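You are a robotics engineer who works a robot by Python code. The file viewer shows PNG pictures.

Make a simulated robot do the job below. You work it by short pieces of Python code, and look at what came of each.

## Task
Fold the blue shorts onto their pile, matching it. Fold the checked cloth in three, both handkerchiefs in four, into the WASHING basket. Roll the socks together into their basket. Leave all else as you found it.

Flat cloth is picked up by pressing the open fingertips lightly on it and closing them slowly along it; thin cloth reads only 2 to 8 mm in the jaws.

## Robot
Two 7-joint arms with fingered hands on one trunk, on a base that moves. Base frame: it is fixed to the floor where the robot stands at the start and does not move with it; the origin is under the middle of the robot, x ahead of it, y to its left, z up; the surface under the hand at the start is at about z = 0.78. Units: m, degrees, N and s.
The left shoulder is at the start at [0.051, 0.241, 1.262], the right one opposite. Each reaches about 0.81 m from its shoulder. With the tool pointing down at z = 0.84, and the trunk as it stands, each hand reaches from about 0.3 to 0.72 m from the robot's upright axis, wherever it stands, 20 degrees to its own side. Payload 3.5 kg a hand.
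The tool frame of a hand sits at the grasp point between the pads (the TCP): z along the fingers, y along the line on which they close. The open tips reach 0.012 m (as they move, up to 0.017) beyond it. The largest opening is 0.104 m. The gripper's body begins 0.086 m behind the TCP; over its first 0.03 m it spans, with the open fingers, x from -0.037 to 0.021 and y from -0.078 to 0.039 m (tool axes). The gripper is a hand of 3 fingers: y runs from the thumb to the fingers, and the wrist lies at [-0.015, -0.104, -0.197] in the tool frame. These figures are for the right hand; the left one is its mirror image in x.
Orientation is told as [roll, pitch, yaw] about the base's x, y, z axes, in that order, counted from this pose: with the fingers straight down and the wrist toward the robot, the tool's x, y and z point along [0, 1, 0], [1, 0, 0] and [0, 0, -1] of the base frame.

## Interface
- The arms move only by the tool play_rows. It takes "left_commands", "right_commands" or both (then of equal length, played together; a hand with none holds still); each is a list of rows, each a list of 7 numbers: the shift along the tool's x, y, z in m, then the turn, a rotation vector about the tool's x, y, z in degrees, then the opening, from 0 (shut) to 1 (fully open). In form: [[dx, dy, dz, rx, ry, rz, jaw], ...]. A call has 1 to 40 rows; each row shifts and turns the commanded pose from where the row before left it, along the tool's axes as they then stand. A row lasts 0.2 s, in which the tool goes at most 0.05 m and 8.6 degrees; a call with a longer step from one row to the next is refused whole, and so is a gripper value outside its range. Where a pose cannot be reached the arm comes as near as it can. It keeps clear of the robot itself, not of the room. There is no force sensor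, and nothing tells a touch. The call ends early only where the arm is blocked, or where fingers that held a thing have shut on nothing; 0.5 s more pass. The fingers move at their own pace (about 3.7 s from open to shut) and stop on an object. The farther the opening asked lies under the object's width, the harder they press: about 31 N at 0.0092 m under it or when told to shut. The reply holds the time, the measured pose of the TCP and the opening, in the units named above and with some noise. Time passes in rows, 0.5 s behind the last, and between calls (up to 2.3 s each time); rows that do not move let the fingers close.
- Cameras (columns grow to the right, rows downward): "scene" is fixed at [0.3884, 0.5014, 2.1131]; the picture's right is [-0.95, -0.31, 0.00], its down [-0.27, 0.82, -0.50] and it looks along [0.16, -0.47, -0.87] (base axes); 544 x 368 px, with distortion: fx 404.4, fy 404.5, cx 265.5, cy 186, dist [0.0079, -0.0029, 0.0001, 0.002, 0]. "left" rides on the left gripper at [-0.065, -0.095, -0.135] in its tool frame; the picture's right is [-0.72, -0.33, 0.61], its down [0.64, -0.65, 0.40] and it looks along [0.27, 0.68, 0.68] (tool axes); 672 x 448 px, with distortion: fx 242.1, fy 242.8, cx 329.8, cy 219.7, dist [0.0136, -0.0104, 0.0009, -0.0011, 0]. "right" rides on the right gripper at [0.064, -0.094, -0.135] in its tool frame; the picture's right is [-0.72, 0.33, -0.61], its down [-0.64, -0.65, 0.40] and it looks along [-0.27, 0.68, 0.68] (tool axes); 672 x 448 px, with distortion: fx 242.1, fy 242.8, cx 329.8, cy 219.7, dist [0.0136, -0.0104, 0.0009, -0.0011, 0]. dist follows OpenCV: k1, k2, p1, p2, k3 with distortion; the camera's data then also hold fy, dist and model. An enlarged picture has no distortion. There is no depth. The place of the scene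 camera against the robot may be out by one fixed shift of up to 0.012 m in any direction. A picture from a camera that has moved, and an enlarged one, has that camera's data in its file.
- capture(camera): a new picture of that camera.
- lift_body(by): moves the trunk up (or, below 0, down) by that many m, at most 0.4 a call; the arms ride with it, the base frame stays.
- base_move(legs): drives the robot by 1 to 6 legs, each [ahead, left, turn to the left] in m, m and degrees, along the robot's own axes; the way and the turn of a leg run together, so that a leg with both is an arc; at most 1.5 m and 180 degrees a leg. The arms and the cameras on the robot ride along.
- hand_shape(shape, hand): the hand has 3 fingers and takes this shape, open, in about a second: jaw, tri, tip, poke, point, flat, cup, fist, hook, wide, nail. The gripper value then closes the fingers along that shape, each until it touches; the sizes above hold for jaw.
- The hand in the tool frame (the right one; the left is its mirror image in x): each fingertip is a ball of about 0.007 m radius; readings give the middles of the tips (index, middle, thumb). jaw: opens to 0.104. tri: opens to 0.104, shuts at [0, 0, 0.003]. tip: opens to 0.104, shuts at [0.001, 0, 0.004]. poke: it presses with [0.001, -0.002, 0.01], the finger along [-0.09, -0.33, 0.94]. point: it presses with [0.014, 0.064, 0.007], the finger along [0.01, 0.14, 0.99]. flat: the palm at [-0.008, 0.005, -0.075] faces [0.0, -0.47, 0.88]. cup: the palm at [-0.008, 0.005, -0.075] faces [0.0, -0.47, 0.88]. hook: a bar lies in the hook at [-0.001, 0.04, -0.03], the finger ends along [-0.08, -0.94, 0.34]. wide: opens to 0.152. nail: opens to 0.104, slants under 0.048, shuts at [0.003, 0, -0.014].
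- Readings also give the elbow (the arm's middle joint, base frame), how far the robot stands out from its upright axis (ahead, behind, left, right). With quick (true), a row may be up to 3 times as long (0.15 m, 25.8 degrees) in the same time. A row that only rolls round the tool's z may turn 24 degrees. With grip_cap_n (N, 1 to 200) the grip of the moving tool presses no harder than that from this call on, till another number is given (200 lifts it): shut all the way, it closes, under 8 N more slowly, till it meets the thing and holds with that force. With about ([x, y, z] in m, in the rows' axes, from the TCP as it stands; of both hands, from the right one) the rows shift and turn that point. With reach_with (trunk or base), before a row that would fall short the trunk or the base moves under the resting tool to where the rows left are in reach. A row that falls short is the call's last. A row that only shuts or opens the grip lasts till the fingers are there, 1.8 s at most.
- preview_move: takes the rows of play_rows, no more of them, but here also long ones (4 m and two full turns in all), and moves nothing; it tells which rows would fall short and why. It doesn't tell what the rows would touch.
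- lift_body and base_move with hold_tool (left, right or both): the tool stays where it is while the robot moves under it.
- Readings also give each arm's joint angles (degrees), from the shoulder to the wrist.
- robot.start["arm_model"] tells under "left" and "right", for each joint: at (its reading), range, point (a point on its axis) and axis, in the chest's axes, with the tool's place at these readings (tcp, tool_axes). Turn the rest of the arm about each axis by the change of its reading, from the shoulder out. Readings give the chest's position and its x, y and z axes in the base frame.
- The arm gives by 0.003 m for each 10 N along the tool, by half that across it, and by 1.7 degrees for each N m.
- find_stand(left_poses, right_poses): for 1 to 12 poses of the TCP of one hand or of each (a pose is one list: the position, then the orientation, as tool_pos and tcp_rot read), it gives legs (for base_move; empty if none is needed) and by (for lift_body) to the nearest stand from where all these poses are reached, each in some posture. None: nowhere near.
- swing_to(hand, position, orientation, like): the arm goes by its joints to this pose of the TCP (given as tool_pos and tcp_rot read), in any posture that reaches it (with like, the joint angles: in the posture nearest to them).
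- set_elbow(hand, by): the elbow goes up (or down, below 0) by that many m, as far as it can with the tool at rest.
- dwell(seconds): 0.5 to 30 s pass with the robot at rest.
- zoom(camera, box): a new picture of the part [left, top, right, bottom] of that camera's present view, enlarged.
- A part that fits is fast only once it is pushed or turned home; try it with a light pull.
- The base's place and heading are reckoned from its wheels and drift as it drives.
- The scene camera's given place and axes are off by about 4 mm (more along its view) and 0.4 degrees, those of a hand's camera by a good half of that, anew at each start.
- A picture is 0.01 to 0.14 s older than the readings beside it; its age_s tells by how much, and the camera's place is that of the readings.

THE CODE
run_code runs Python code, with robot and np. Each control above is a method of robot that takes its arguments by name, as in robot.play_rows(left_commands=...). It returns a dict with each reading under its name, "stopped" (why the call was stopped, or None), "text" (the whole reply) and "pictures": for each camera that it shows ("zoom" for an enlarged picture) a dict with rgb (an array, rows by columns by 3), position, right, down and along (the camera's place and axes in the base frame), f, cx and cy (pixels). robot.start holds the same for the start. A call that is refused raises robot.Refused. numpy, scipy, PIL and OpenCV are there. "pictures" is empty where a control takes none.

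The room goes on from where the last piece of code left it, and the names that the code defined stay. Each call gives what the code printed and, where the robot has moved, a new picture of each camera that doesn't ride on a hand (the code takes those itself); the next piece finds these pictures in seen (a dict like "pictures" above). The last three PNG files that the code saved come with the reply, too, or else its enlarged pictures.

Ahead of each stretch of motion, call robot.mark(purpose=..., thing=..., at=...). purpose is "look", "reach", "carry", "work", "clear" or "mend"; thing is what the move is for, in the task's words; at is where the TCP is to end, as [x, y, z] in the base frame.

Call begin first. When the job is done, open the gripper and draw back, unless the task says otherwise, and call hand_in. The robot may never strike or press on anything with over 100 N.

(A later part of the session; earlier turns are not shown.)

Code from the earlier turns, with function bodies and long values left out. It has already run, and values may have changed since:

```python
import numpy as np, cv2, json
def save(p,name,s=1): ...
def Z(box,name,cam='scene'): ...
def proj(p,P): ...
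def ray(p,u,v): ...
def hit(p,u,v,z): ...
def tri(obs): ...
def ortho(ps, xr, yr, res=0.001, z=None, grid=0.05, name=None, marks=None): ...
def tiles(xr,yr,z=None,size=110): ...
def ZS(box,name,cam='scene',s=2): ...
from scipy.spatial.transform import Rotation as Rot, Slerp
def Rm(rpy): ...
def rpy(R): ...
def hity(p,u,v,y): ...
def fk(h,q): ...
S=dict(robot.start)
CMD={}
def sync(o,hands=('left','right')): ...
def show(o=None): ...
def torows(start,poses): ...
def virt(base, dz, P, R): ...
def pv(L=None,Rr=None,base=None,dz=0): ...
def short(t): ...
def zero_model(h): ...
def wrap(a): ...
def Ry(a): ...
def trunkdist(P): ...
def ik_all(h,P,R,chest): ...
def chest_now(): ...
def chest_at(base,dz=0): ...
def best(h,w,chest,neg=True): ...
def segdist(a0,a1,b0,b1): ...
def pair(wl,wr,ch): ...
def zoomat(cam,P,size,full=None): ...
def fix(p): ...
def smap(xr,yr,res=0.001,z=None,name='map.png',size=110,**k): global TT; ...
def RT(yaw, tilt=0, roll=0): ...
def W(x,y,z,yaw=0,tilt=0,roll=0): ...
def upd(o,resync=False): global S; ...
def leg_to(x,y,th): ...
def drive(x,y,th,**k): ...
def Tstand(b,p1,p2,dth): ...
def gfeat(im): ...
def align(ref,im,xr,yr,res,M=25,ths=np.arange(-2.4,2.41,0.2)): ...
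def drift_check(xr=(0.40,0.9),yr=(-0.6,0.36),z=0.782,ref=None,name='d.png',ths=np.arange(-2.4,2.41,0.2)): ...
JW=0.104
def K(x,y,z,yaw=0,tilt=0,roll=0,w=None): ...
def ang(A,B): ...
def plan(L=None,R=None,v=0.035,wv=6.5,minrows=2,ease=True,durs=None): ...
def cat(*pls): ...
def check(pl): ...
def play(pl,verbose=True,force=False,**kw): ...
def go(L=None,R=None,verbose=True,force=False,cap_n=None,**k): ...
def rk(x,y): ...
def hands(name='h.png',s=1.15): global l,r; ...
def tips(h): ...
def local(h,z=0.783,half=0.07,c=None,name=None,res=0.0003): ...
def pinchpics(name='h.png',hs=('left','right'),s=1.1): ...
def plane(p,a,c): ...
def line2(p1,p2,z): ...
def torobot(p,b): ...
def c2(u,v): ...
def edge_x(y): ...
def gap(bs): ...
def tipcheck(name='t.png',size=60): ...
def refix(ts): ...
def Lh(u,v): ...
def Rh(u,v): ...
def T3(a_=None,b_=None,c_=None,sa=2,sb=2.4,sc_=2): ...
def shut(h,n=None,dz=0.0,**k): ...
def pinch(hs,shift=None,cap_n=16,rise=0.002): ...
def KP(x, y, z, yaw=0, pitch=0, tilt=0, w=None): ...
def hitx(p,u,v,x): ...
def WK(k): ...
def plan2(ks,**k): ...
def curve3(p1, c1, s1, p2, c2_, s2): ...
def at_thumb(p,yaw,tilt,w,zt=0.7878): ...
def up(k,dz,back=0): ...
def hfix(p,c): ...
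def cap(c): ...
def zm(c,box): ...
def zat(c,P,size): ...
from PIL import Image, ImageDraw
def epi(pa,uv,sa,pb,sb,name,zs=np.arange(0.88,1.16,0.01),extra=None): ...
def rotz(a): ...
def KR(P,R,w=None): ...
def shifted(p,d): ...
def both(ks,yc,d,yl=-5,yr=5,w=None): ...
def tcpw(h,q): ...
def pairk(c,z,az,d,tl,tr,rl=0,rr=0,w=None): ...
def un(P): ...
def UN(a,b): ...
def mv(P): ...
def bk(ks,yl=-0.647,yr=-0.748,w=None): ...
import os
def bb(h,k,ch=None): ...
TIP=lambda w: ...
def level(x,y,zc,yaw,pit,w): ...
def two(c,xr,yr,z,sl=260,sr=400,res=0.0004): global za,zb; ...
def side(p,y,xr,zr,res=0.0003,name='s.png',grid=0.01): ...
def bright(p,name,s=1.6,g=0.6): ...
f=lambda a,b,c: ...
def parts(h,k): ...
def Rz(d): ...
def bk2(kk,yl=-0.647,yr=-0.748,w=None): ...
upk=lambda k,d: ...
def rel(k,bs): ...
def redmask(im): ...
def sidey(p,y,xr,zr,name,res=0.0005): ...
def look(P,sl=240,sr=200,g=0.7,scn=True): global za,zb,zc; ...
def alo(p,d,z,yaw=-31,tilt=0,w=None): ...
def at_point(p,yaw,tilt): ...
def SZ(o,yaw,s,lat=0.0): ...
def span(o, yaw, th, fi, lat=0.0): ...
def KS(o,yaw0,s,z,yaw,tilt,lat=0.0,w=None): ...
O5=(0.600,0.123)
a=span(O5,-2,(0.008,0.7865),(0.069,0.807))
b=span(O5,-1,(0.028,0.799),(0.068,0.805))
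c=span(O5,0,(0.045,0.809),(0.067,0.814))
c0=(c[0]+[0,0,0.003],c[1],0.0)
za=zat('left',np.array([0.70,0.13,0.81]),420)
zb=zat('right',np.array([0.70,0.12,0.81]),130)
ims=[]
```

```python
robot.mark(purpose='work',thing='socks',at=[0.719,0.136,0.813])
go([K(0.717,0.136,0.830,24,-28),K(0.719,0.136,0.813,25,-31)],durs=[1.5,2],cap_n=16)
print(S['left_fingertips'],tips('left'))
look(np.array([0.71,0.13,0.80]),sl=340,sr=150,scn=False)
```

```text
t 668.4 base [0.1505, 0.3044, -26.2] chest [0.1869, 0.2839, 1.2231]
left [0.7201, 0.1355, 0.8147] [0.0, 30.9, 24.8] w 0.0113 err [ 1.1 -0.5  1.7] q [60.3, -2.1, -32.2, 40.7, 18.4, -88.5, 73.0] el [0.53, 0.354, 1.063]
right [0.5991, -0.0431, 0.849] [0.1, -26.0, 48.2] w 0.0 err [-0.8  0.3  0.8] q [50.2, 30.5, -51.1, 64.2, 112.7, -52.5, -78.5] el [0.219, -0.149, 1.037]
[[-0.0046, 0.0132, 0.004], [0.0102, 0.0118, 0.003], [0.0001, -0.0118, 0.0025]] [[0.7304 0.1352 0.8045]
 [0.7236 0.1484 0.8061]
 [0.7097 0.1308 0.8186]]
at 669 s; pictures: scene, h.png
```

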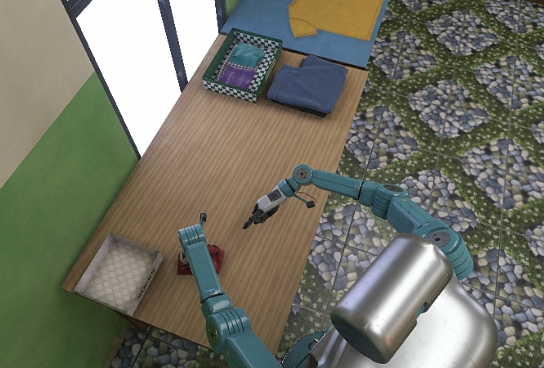

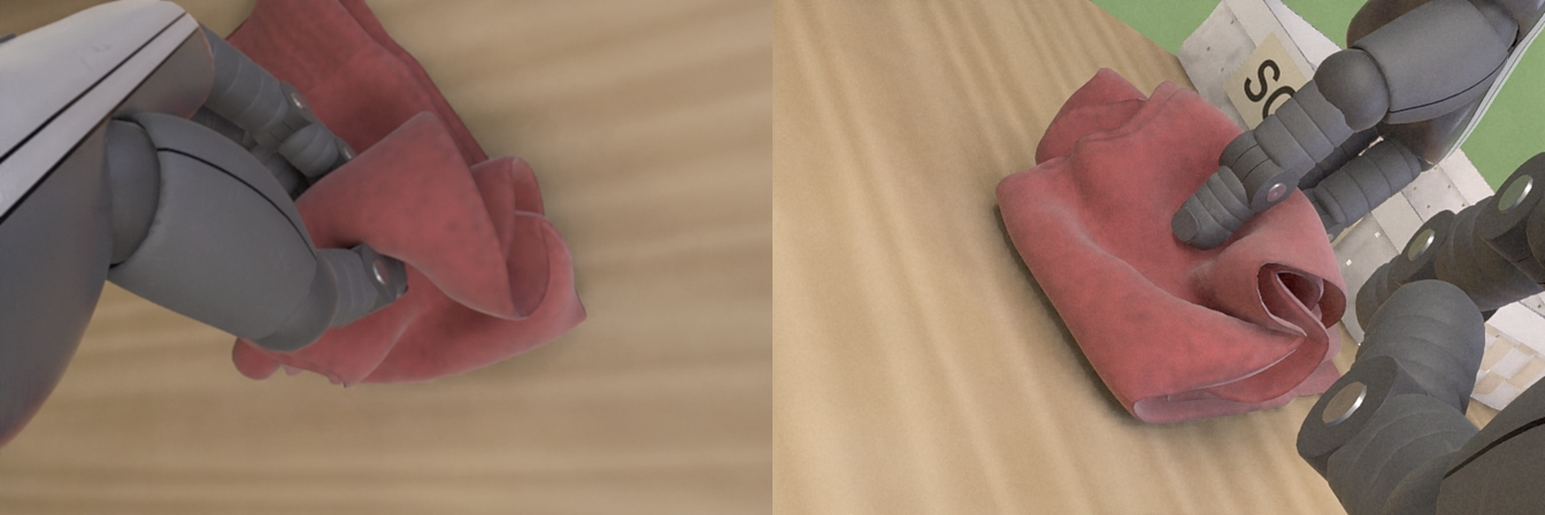

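```python
O6=tuple(CMD['left'][0][:2])
a=span(O6,25,(-0.009,0.815),(0.025,0.804))
b=span(O6,24,(-0.003,0.814),(0.046,0.808))
c=span(O6,22,(-0.003,0.838),(0.055,0.838))
d=span(O6,18,(-0.040,0.850),(0.036,0.864))
robot.mark(purpose='clear',thing='socks',at=[float(x) for x in d[0]])
go([a,b,c,d],durs=[4,4,2.5,3],ease=False,cap_n=16)
look(np.array([0.715,0.13,0.80]),sl=340,sr=170,scn=True)
```

```text
t 672.0 base [0.1505, 0.3043, -26.2] chest [0.1872, 0.2839, 1.2228]
left [0.7176, 0.1346, 0.8622] [-0.1, -11.2, 18.1] w 0.0615 err [ 0.8 -0.7  2.2] q [52.9, 1.9, -58.3, 71.5, -9.4, -100.3, 89.9] el [0.51, 0.377, 1.023]
right [0.5993, -0.0431, 0.8491] [0.1, -26.0, 48.2] w 0.0 err [-0.6  0.3  0.9] q [50.2, 30.5, -51.1, 64.3, 112.7, -52.4, -78.5] el [0.219, -0.149, 1.037]
at 672 s; pictures: scene, h.png, zc.png
```

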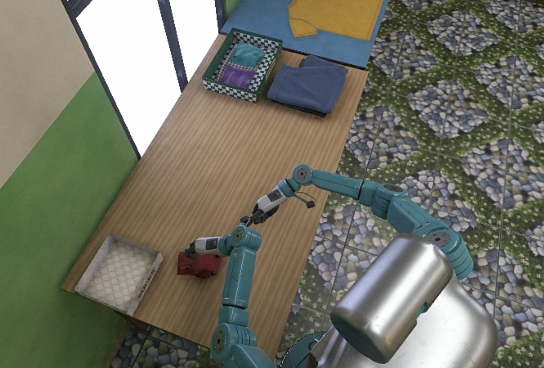

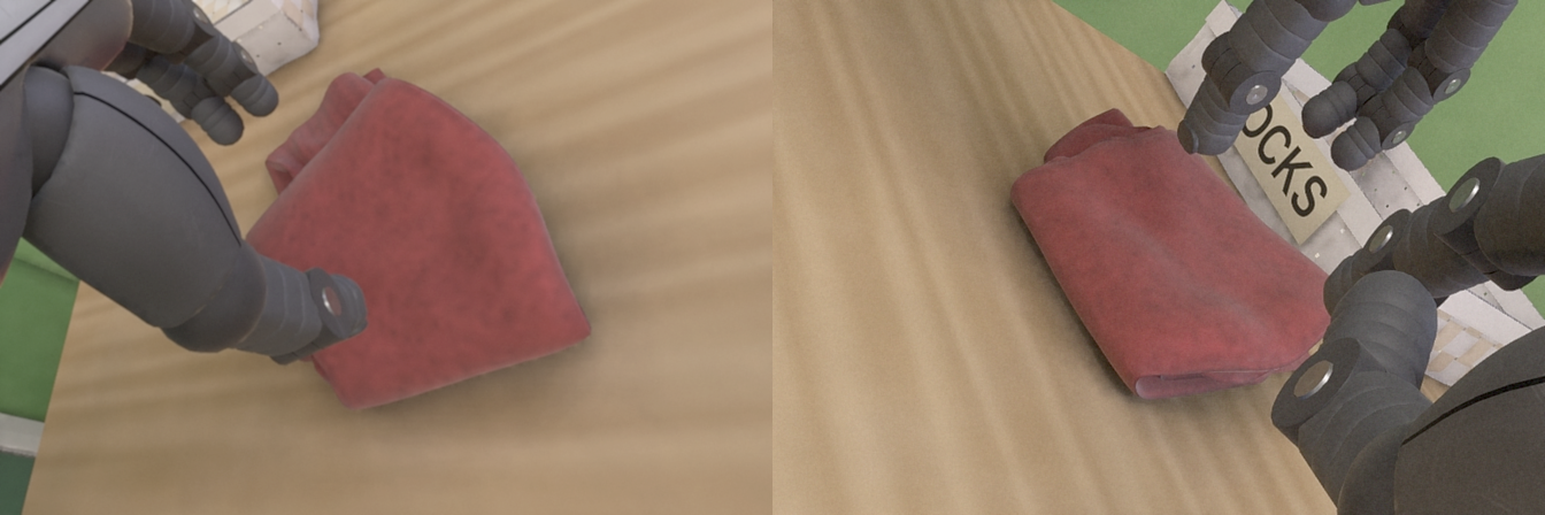

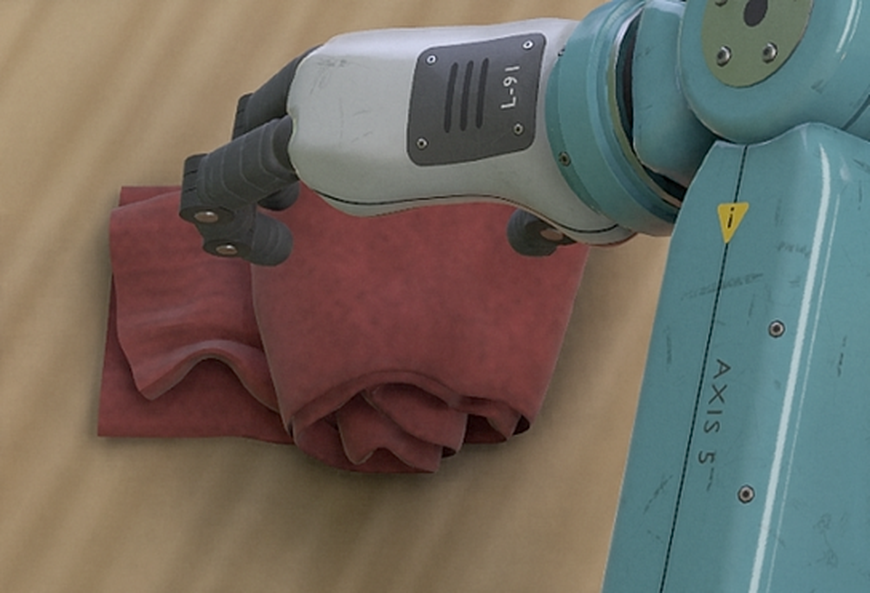

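```python
za=zat('left',np.array([0.73,0.135,0.80]),420); zc=zat('scene',np.array([0.74,0.15,0.79]),80)
ims=[]
for p in (za,fix(zc)):
    ortho([p],(0.64,0.86),(0.04,0.24),0.00035,0.797,name='a.png',grid=0.02); ims.append(np.array(Image.open('a.png'))); os.remove('a.png')
Image.fromarray(np.hstack(ims)).save('ab.png')
smap((0.82,1.16),(0.08,0.44),res=0.0006,z=0.785,name='map.png',grid=0.02)
smap((0.82,1.16),(0.08,0.44),res=0.0006,z=0.835,name='map2.png',grid=0.02)
```

```text
at 672 s; pictures: ab.png, map.png, map2.png
```

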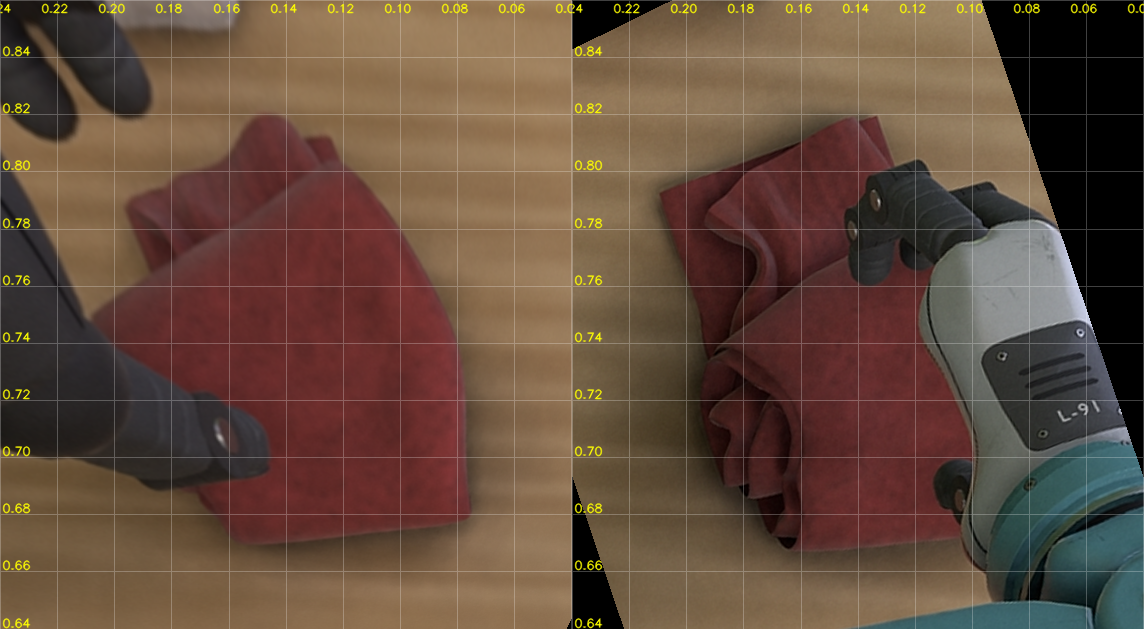

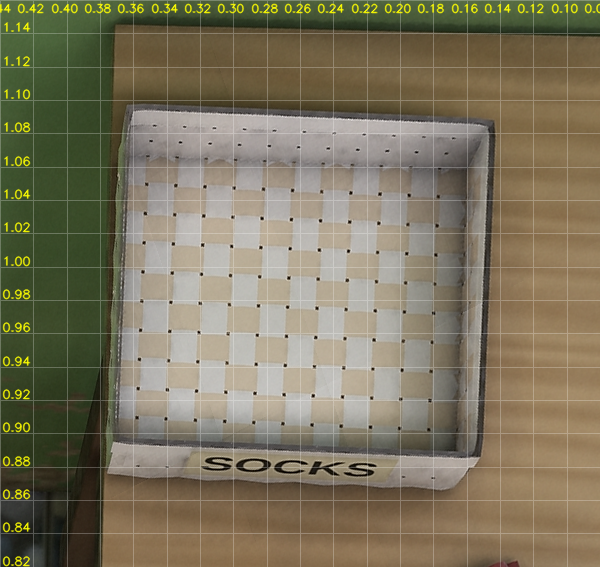

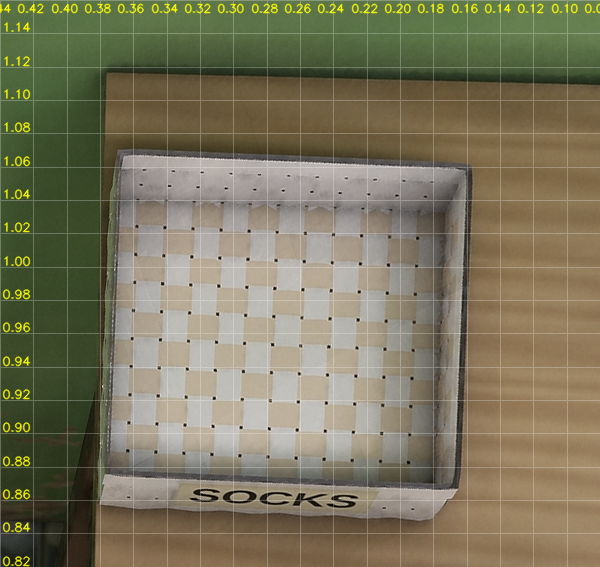

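```python
def aspose(k):
    R=k[1]@np.array([[0,1,0],[1,0,0],[0,0,-1]]).T
    return [float(x) for x in k[0]]+[float(x) for x in Rot.from_matrix(R).as_euler('xyz',degrees=True)]
print(aspose(tuple(CMD['left'])))
O7=(0.722,0.140)
for yb in (0,10,22):
    ks=[span(O7,25,(-0.035,0.802),(0.036,0.810)),K(0.80,0.18,0.97,20,5),K(0.99,0.27,0.95,yb,0),K(0.93,0.265,0.86,yb,-12),K(0.95,0.265,0.815,yb,-30)]
    print(yb,robot.find_stand(left_poses=[aspose(k) for k in ks])['text'][:500])
for b in [(0.15,0.304,-26),(0.15,0.304,-35),(0.18,0.40,-30),(0.22,0.48,-30),(0.26,0.54,-35),(0.30,0.60,-40),(0.34,0.62,-45)]:
    for dz in (0,-0.1):
        ch=chest_at(b,dz); ks=[span(O7,25,(-0.035,0.802),(0.036,0.810)),K(0.80,0.18,0.97,10,5,0,0),K(0.99,0.27,0.95,0,0,0,0),K(0.93,0.265,0.86,0,-12,0,0),K(0.95,0.265,0.815,0,-30,0,0)]
        print(b,dz,[bb('left',k,ch)[0] for k in ks])
```

```text
[0.7167810083462078, 0.13527900590590655, 0.8599921616596229, -1.5902773407317584e-15, -11.178892680787094, 18.000000000000007]
0 legs: [[0.0, 0.075, 0.0], [0.0, 0.0, -30.0]]
by: -0.2
10 legs: [[0.0, 0.075, 0.0], [0.0, 0.0, -30.0]]
by: -0.2
22 legs: [[0.225, -0.15, 0.0]]
by: 0.0
(0.15, 0.304, -26) 0 [25.2, 36.3, -32.8, -32.4, -77.8]
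(0.15, 0.304, -26) -0.1 [26.5, 33.9, -30.9, -24.5, -68.2]
(0.15, 0.304, -35) 0 [28.9, 33.4, 5.0, 5.7, -61.3]
(0.15, 0.304, -35) -0.1 [24.2, 30.1, 12.4, 25.5, -51.3]
(0.18, 0.4, -30) 0 [-16.5, 31.8, -30.6, -31.1, -73.9]
(0.18, 0.4, -30) -0.1 [15.0, 30.9, -28.7, -23.2, -64.3]
(0.22, 0.48, -30) 0 [-42.9, 13.5, -35.4, -36.8, -76.4]
(0.22, 0.48, -30) -0.1 [-28.5, 14.2, -33.5, -29.0, -66.8]
(0.26, 0.54, -35) 0 [-55.1, 4.5, -28.8, -31.2, -67.9]
(0.26, 0.54, -35) -0.1 [-41.3, 5.9, -26.9, -23.3, -58.1]
(0.3, 0.6, -40) 0 [-70.0, -24.7, -26.3, -29.5, -62.9]
(0.3, 0.6, -40) -0.1 [-56.8, -23.6, -24.3, -21.6, -53.0]
(0.34, 0.62, -45) 0 [-68.2, -19.0, 17.9, 5.6, -46.7]
(0.34, 0.62, -45) -0.1 [-54.9, -17.9, 21.9, 25.4, -36.2]
at 672 s; pictures: scene
```

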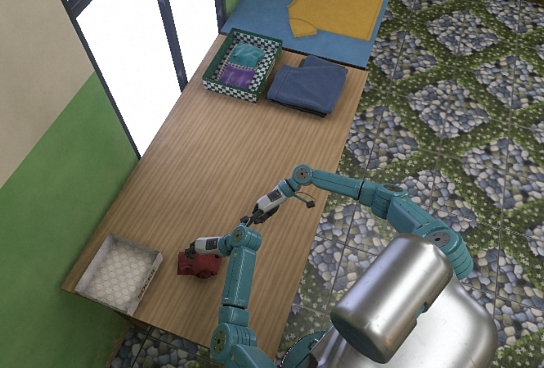

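```python
z=robot.zoom(camera='scene',box=[230,190,500,368])['pictures']['zoom']; bright(z,'zc.png',1.6,0.7)
for b in [(0.15,0.304,-55),(0.15,0.304,-65),(0.16,0.33,-65),(0.15,0.304,-75),(0.20,0.46,-65),(0.25,0.55,-70),(0.32,0.62,-75)]:
    for dz in (0,-0.1):
        ch=chest_at(b,dz); ks=[K(0.74,0.15,0.97,15,0,0,0),K(0.98,0.265,0.96,0,0,0,0),K(0.92,0.265,0.86,0,-12,0,0),K(0.94,0.265,0.815,0,-28,0,0),K(0.94,0.265,0.815,-15,-28,0,0),K(0.94,0.265,0.815,0,-18,0,0)]
        print(b,dz,[bb('left',k,ch)[0] for k in ks], bb('left',ks[3],ch)[1])
```

```text
(0.15, 0.304, -55) 0 [22.2, 54.0, 53.6, -24.3, -26.2, 25.8] None
(0.15, 0.304, -55) -0.1 [17.2, 44.5, 47.6, 13.6, 7.4, 41.0] [98, 34, 133, 29, -131, -63, 0]
(0.15, 0.304, -65) 0 [16.3, 54.4, 59.3, 3.3, -17.7, 37.1] [77, 49, 143, 18, -123, -57, -1]
(0.15, 0.304, -65) -0.1 [10.2, 45.4, 41.6, 29.6, 26.8, 49.6] [99, 39, 117, 45, -110, -63, -15]
(0.16, 0.33, -65) 0 [18.7, 56.1, 61.1, 13.9, 8.1, 40.0] [81, 41, 131, 29, -111, -56, -5]
(0.16, 0.33, -65) -0.1 [10.8, 43.2, 49.7, 33.5, 31.0, 51.9] [97, 34, 113, 48, -104, -64, -15]
(0.15, 0.304, -75) 0 [13.8, 52.0, 45.7, 15.9, 10.9, 41.1] [71, 55, 130, 31, -96, -60, -15]
(0.15, 0.304, -75) -0.1 [13.5, 56.2, 49.1, 34.5, 32.1, 46.7] [97, 50, 112, 50, -101, -65, -24]
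(0.2, 0.46, -65) 0 [22.2, 46.5, 52.8, 13.8, 8.3, 38.4] [85, 29, 133, 29, -121, -55, 12]
(0.2, 0.46, -65) -0.1 [17.5, 36.0, 40.7, 33.4, 31.0, 47.1] [96, 19, 112, 48, -104, -65, 0]
(0.25, 0.55, -70) 0 [22.5, 40.9, 47.6, 26.0, 23.3, 43.4] [85, 17, 119, 41, -104, -56, 12]
(0.25, 0.55, -70) -0.1 [17.7, 32.4, 37.5, 40.9, 39.0, 43.9] [89, 63, -96, 56, 86, -74, 65]
(0.32, 0.62, -75) 0 [20.9, 34.3, 43.5, 41.3, 39.7, 50.3] [59, 56, -63, 56, 66, -73, 75]
(0.32, 0.62, -75) -0.1 [17.2, 26.1, 33.7, 41.4, 43.7, 40.7] [94, 64, -103, 68, 86, -74, 81]
at 672 s; pictures: zc.png
```

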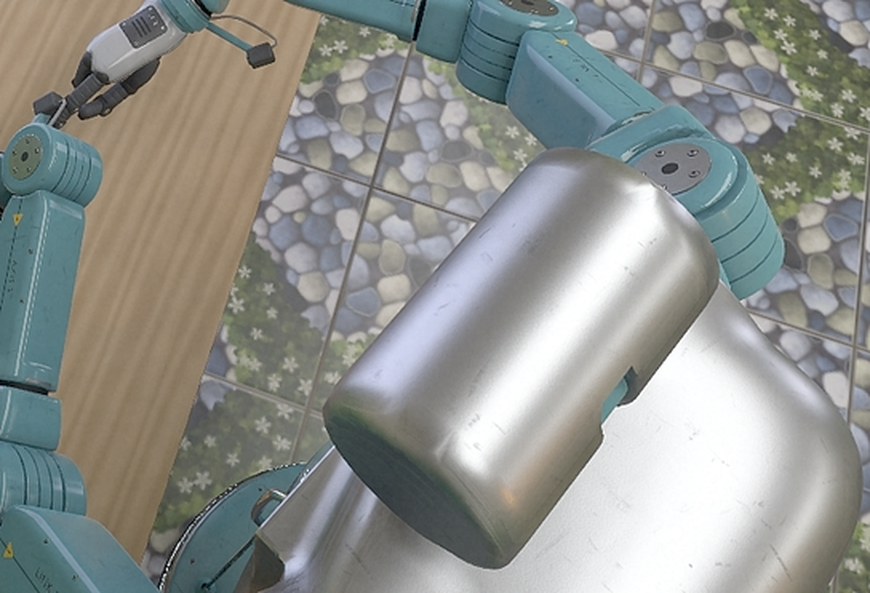

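```python
k=span(O7,25,(-0.036,0.8015),(0.037,0.809)); print(k[0],k[2]*JW)
robot.mark(purpose='reach',thing='socks',at=[float(x) for x in k[0]])
go([upk(span(O7,24,(-0.036,0.8015),(0.039,0.811)),0.024),k],durs=[2,3],cap_n=16)
print(tips('left'))
look(np.array([0.72,0.135,0.80]),sl=340,sr=150,scn=True)
```

```text
[0.7224 0.1402 0.8083] 0.058884262618084555
t 673.8 base [0.1506, 0.3043, -26.2] chest [0.187, 0.284, 1.2228]
left [0.7229, 0.139, 0.8108] [-0.1, -6.7, 25.0] w 0.06 err [ 0.5 -1.2  2.5] q [54.1, -1.4, -59.3, 57.0, -4.5, -94.0, 97.8] el [0.505, 0.36, 1.028]
right [0.5992, -0.0435, 0.8491] [0.1, -26.0, 48.2] w 0.0 err [-0.7 -0.1  0.9] q [50.3, 30.6, -51.1, 64.2, 112.7, -52.5, -78.5] el [0.219, -0.149, 1.037]
[[0.7589 0.1495 0.8112]
 [0.7516 0.1648 0.8111]
 [0.6894 0.1231 0.8032]]
at 674 s; pictures: scene, h.png, zc.png
```

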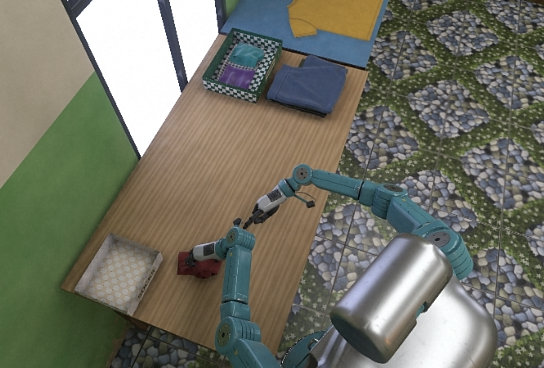

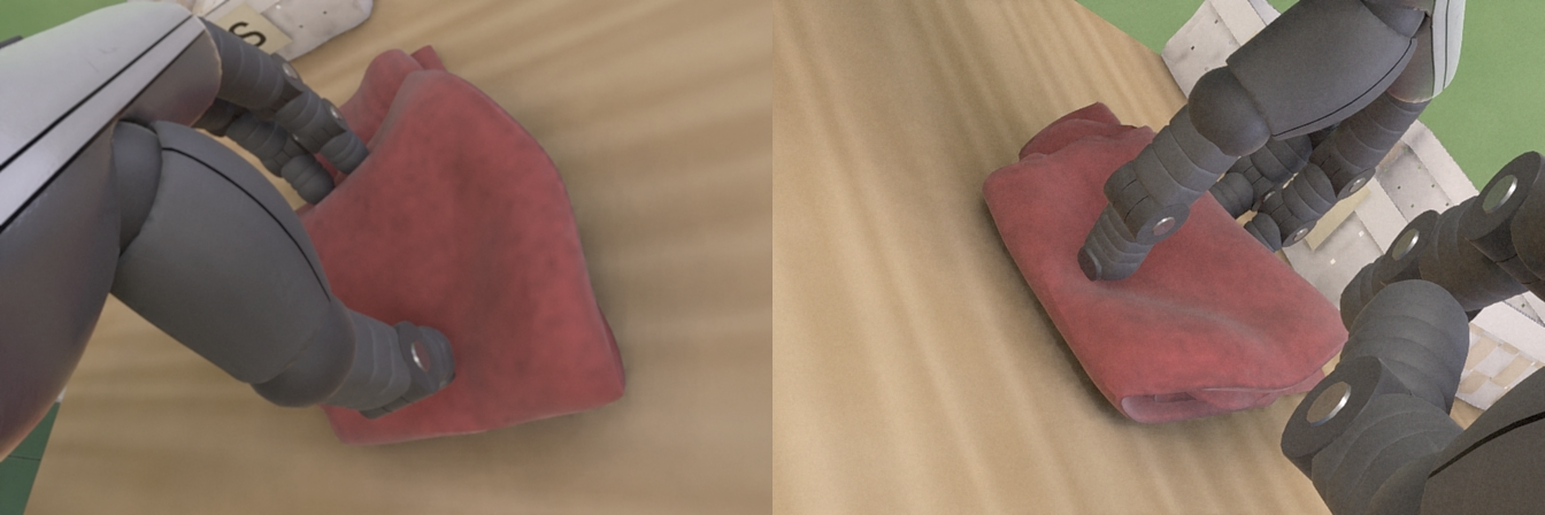

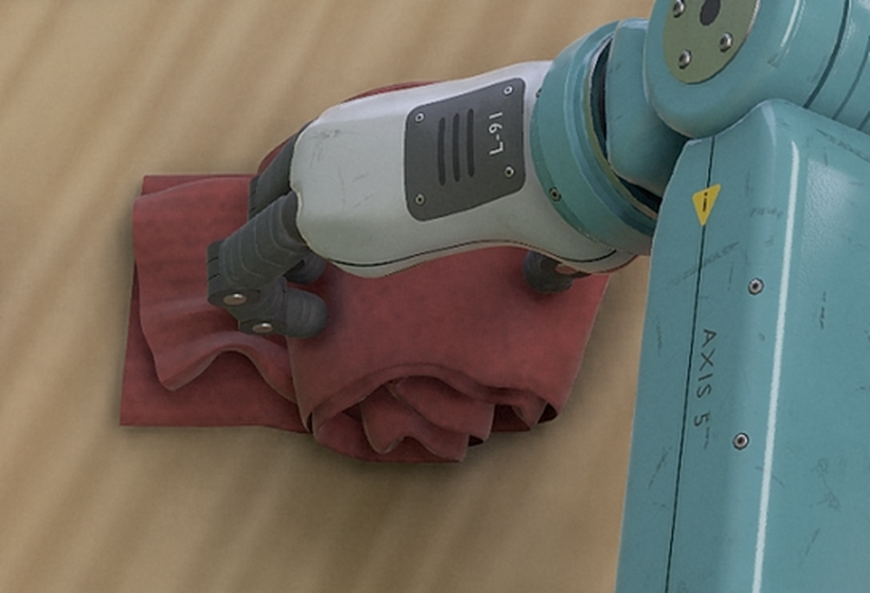

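```python
a=span(O7,25,(-0.018,0.7995),(0.037,0.803))
b=span(O7,25,(-0.002,0.804),(0.036,0.802))
robot.mark(purpose='work',thing='socks',at=[float(x) for x in b[0]])
go([a,b],durs=[4.5,4.5],ease=False,cap_n=16)
print(tips('left'))
look(np.array([0.73,0.14,0.805]),sl=340,sr=150,scn=True)
```

```text
t 676.1 base [0.1505, 0.3043, -26.2] chest [0.187, 0.2838, 1.2228]
left [0.7384, 0.1463, 0.8083] [-0.1, 1.5, 25.0] w 0.022 err [ 0.7 -1.   2.3] q [55.6, 0.5, -53.6, 54.6, 2.3, -90.2, 92.1] el [0.517, 0.367, 1.036]
right [0.5992, -0.0434, 0.849] [0.1, -26.0, 48.2] w 0.0 err [-0.7 -0.   0.8] q [50.2, 30.5, -51.1, 64.2, 112.7, -52.5, -78.5] el [0.219, -0.149, 1.037]
[[0.7547 0.1472 0.8062]
 [0.7486 0.1626 0.8055]
 [0.7298 0.141  0.8074]]
at 676 s; pictures: scene, h.png, zc.png
```

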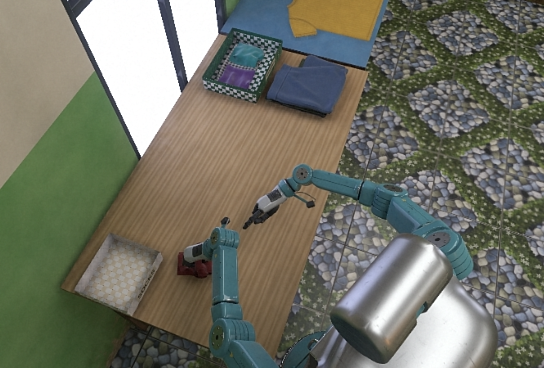

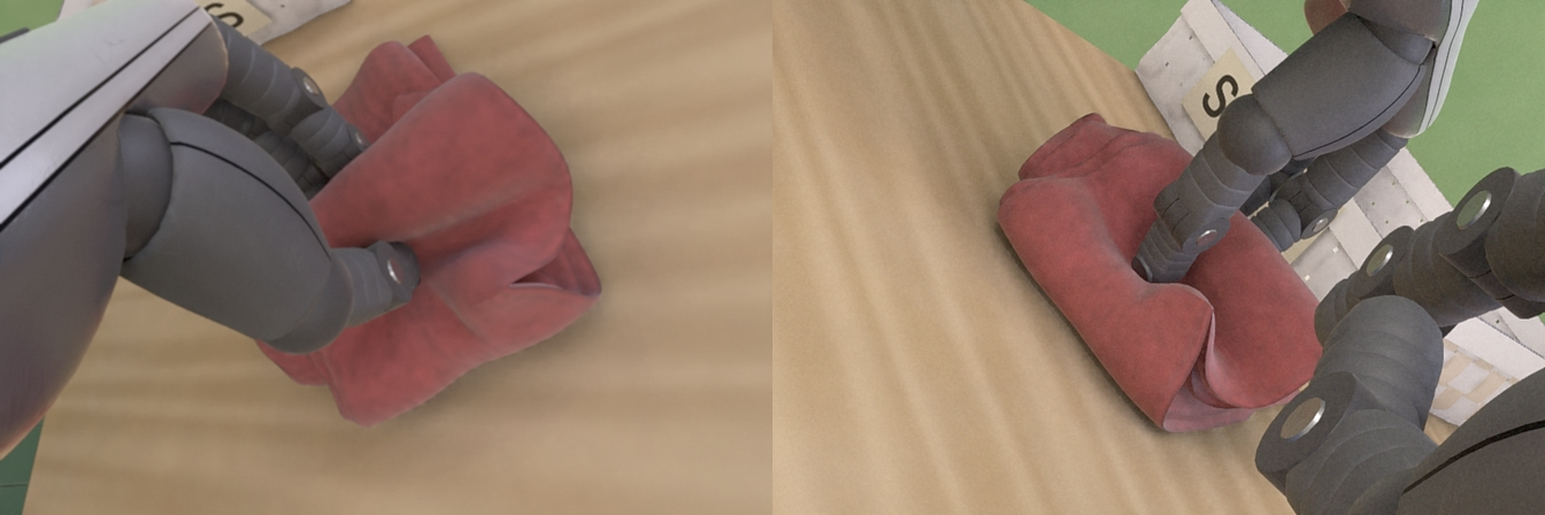

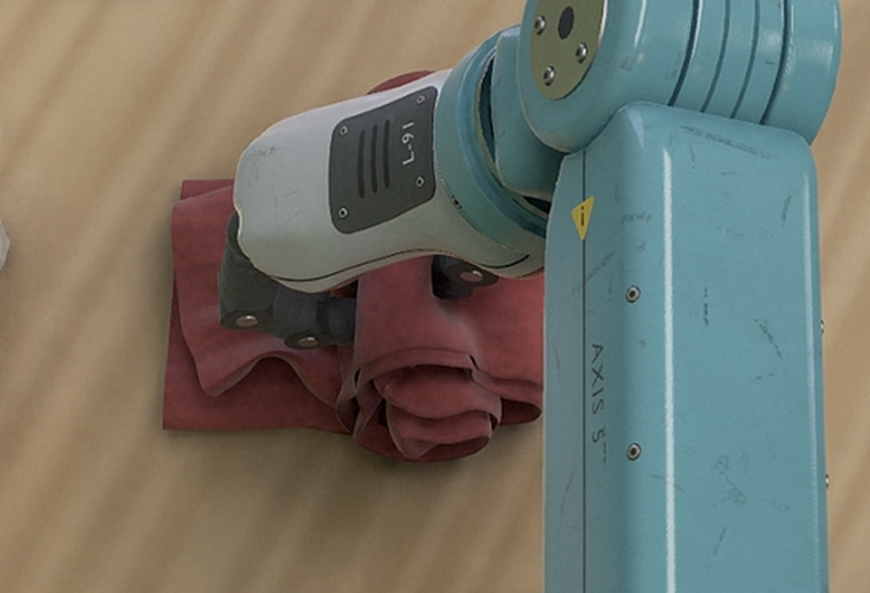

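```python
print(S['left_fingertips'],S['left_grip_width'],CMD['left'][2]*JW)
c=span(O7,25,(0.010,0.808),(0.034,0.809)); c0=(c[0]+[0,0,0.003],c[1],0.0)
robot.mark(purpose='work',thing='socks',at=[float(x) for x in c0[0]])
go([c,c0,c0],durs=[3,2.5,1],ease=False,cap_n=16)
print(S['left_fingertips'])
look(np.array([0.74,0.145,0.81]),sl=340,sr=150,scn=True)
```

```text
[[-0.0061, 0.0152, 0.0017], [0.0105, 0.0162, 0.0024], [-0.0012, -0.01, 0.0012]] 0.022 0.023552595180880896
t 678.4 base [0.1505, 0.3044, -26.2] chest [0.187, 0.2839, 1.2228]
left [0.7427, 0.1485, 0.8158] [-0.3, -4.7, 25.0] w 0.0136 err [ 0.8 -0.8  1.3] q [55.3, 0.4, -56.6, 56.3, -2.5, -91.9, 94.8] el [0.514, 0.367, 1.033]
right [0.5993, -0.0433, 0.849] [0.1, -26.0, 48.2] w 0.0 err [-0.6  0.1  0.8] q [50.3, 30.5, -51.1, 64.2, 112.7, -52.5, -78.5] el [0.219, -0.149, 1.037]
[[-0.0045, 0.0122, 0.0029], [0.0113, 0.0135, 0.0035], [-0.0009, -0.0105, 0.0022]]
at 678 s; pictures: scene, h.png, zc.png
```

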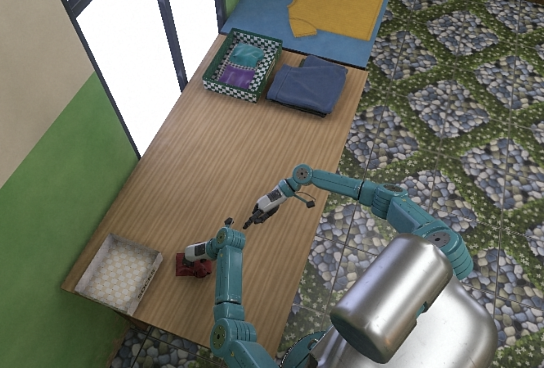

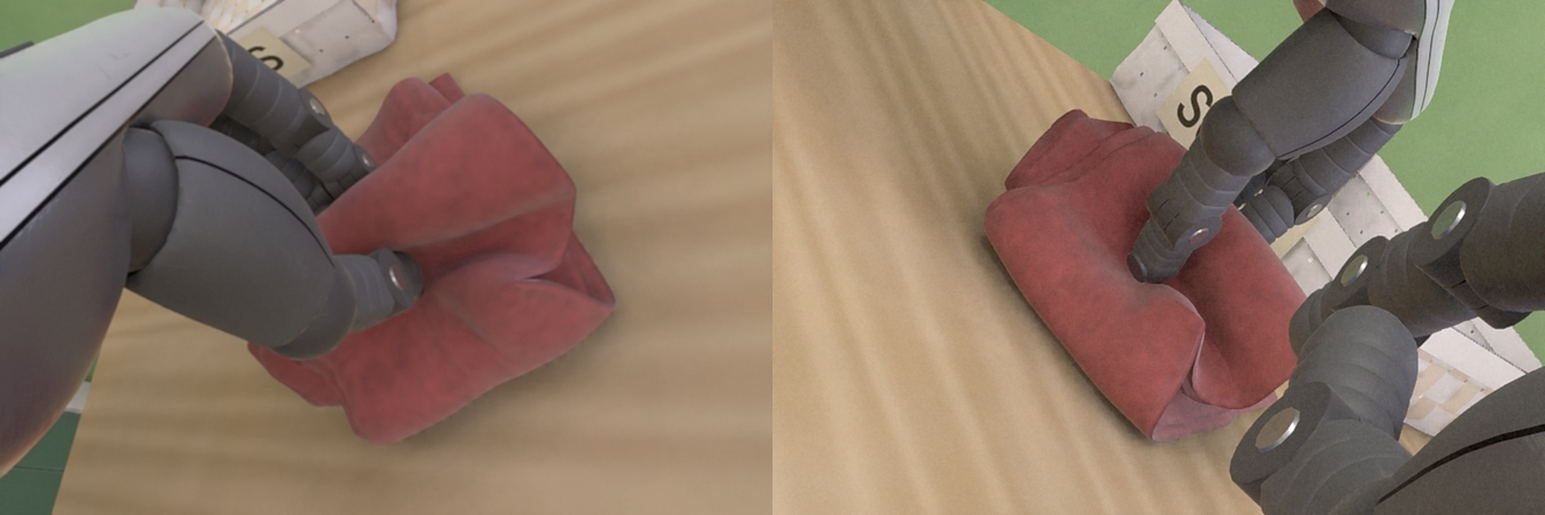

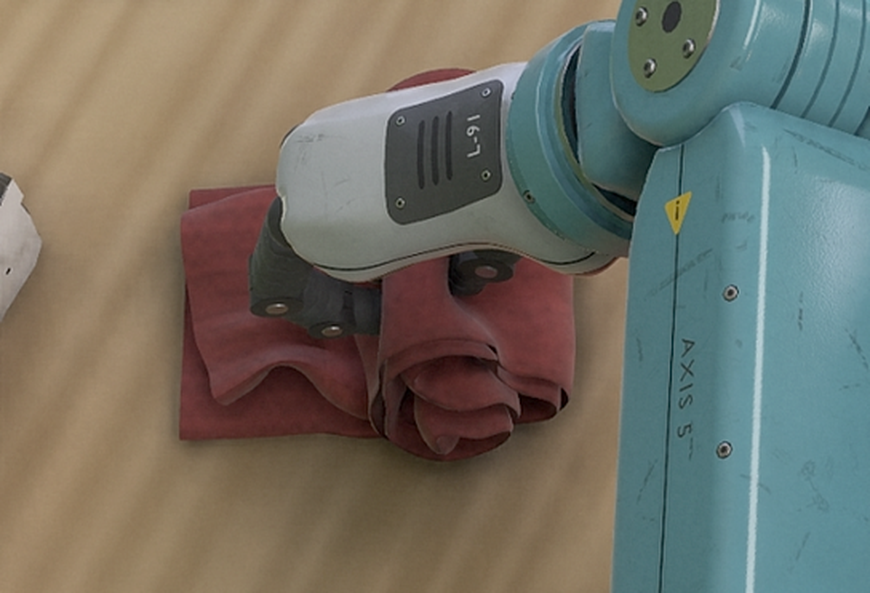

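```python
robot.mark(purpose='work',thing='socks',at=[0.735,0.145,0.822])
pl=plan([K(0.738,0.146,0.838,25,-6),K(0.733,0.144,0.845,24,-22),K(0.733,0.144,0.826,23,-33)],durs=[2,2.5,2.5])
print(check(pl))
play(pl,grip_cap_n=16)
print(S['left_fingertips'])
look(np.array([0.725,0.14,0.81]),sl=340,sr=150,scn=True)
```

```text
(9, 'every row is in reach')
t 680.5 base [0.1505, 0.3044, -26.2] chest [0.1871, 0.2838, 1.2228]
left [0.7338, 0.1432, 0.8277] [0.0, 32.7, 23.1] w 0.0125 err [ 0.8 -0.8  1.7] q [64.5, -0.3, -35.3, 36.3, 25.2, -87.5, 69.7] el [0.543, 0.356, 1.08]
right [0.5993, -0.0435, 0.8489] [0.1, -26.0, 48.2] w 0.0 err [-0.6 -0.1  0.7] q [50.3, 30.5, -51.1, 64.2, 112.7, -52.5, -78.5] el [0.219, -0.149, 1.037]
[[-0.0057, 0.0121, 0.0031], [0.0113, 0.0135, 0.0035], [-0.0014, -0.0107, 0.0018]]
at 681 s; pictures: scene, h.png, zc.png
```

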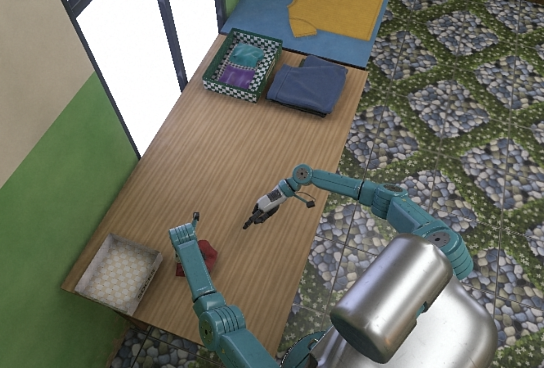

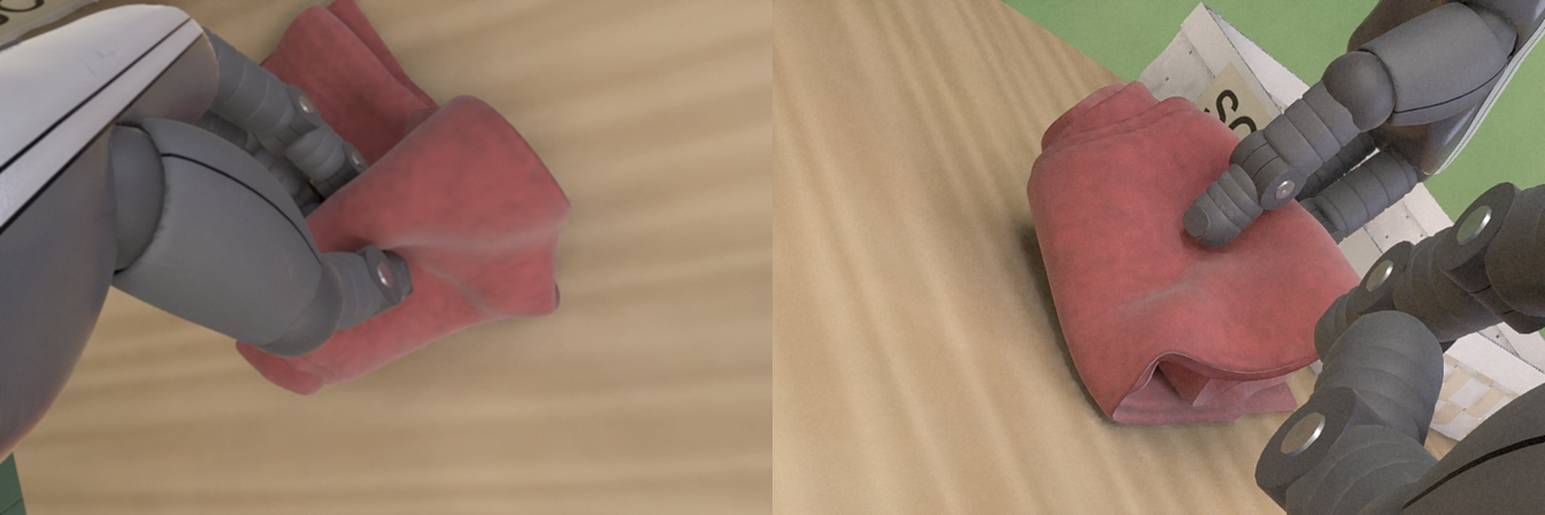

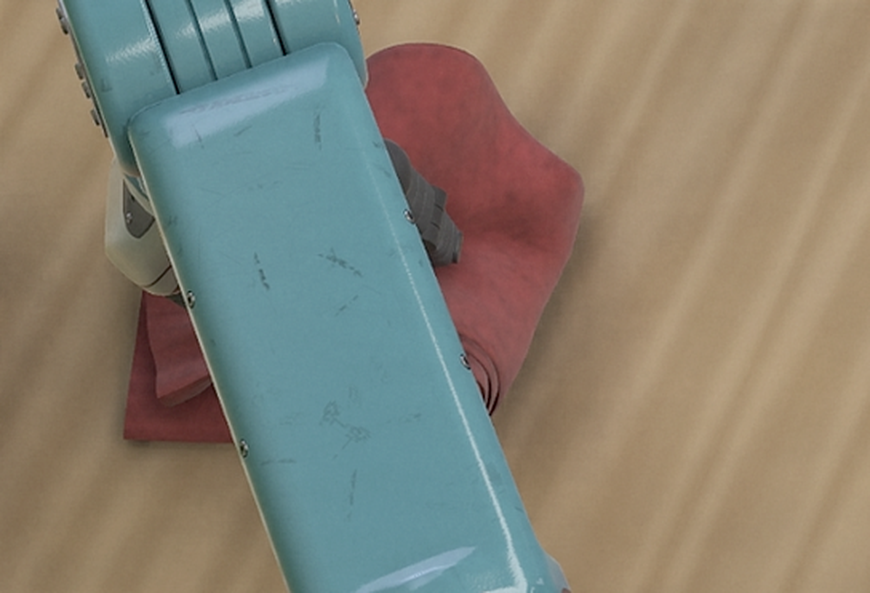

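```python
robot.mark(purpose='work',thing='socks',at=[0.726,0.142,0.815])
go([K(0.726,0.142,0.815,23,-35)],durs=[2.5],cap_n=16)
O8=tuple(CMD['left'][0][:2])
a=span(O8,23,(-0.008,0.818),(0.026,0.804))
b=span(O8,23,(0.004,0.817),(0.052,0.809))
robot.mark(purpose='clear',thing='socks',at=[float(x) for x in b[0]])
go([a,b],durs=[4,4],ease=False,cap_n=16)
look(np.array([0.725,0.14,0.805]),sl=340,sr=150,scn=True)
```

```text
t 681.7 base [0.1505, 0.3044, -26.2] chest [0.1871, 0.2839, 1.2228]
left [0.7276, 0.1411, 0.8172] [0.1, 34.8, 23.2] w 0.0125 err [ 1.6 -0.9  2.2] q [64.9, -1.4, -34.5, 32.2, 26.1, -85.5, 68.4] el [0.542, 0.351, 1.083]
right [0.5993, -0.0433, 0.849] [0.1, -26.0, 48.2] w 0.0 err [-0.6  0.1  0.8] q [50.3, 30.5, -51.1, 64.2, 112.7, -52.5, -78.5] el [0.219, -0.149, 1.037]
t 683.7 base [0.1505, 0.3044, -26.2] chest [0.187, 0.2838, 1.2228]
left [0.7533, 0.1522, 0.8187] [-0.2, 8.1, 22.7] w 0.0336 err [ 0.9 -1.   2.8] q [57.0, 2.0, -47.1, 53.5, 6.8, -88.2, 83.6] el [0.527, 0.373, 1.043]
right [0.5992, -0.0434, 0.8489] [0.1, -26.0, 48.2] w 0.0 err [-0.7 -0.   0.7] q [50.3, 30.5, -51.1, 64.2, 112.7, -52.5, -78.5] el [0.219, -0.149, 1.037]
at 684 s; pictures: scene, h.png, zc.png
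```

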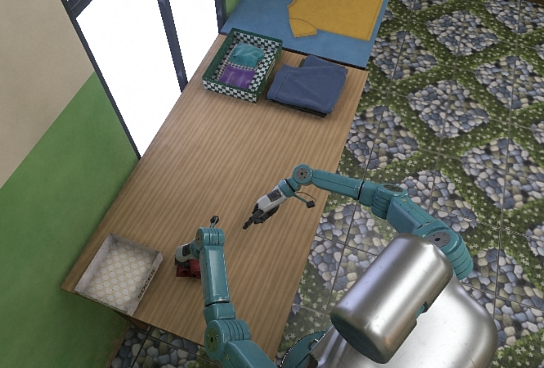

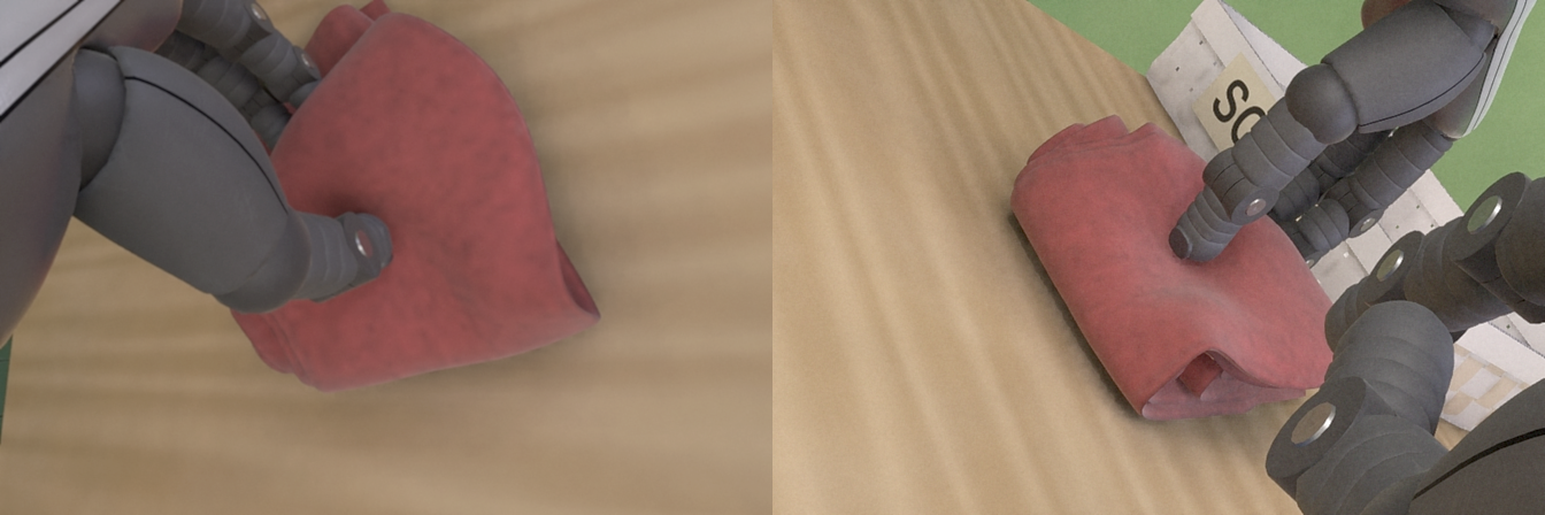

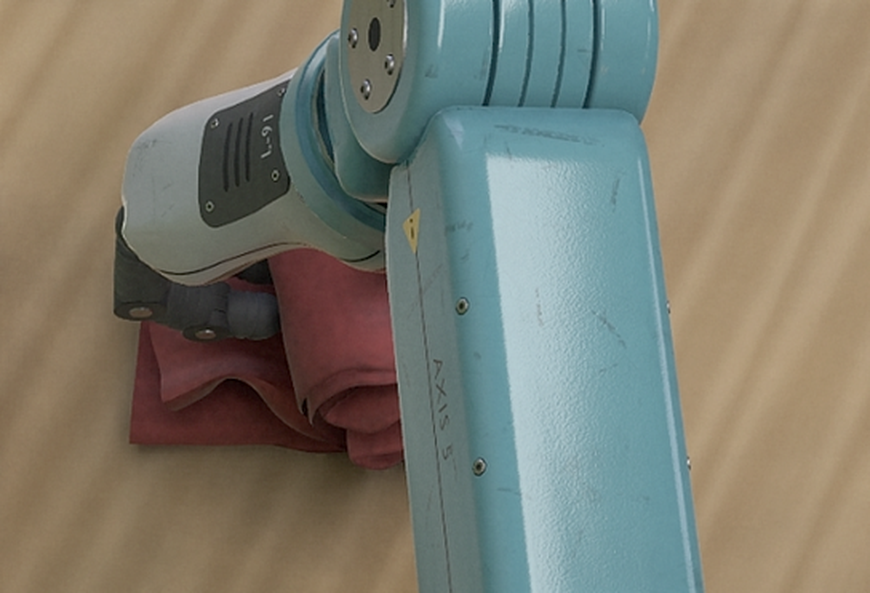

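```python
c=span(O8,23,(0.004,0.828),(0.070,0.820))
d=span(O8,22,(-0.012,0.848),(0.068,0.852))
e=span(O8,20,(-0.040,0.852),(0.044,0.868))
robot.mark(purpose='clear',thing='socks',at=[float(x) for x in e[0]])
go([c,d,e],durs=[3,2.5,2],ease=False,cap_n=16)
look(np.array([0.725,0.135,0.80]),sl=360,sr=150,scn=True)
za=zat('left',np.array([0.73,0.135,0.80]),420); zc=zat('scene',np.array([0.74,0.15,0.79]),80)
ims=[]
for p in (za,fix(zc)):
    ortho([p],(0.64,0.86),(0.04,0.24),0.00035,0.80,name='a.png',grid=0.02); ims.append(np.array(Image.open('a.png'))); os.remove('a.png')
Image.fromarray(np.hstack(ims)).save('ab.png')
```

```text
t 686.4 base [0.1506, 0.3044, -26.2] chest [0.1873, 0.2838, 1.2223]
left [0.728, 0.1419, 0.8652] [0.0, -11.4, 20.0] w 0.0699 err [ 0.4 -0.7  2.2] q [55.1, 3.0, -59.8, 70.3, -6.9, -100.9, 91.7] el [0.519, 0.378, 1.03]
right [0.5994, -0.0433, 0.8489] [0.1, -26.0, 48.2] w 0.0 err [-0.5  0.1  0.7] q [50.3, 30.6, -51.1, 64.4, 112.7, -52.5, -78.4] el [0.219, -0.15, 1.036]
at 686 s; pictures: scene, h.png, zc.png, ab.png
```

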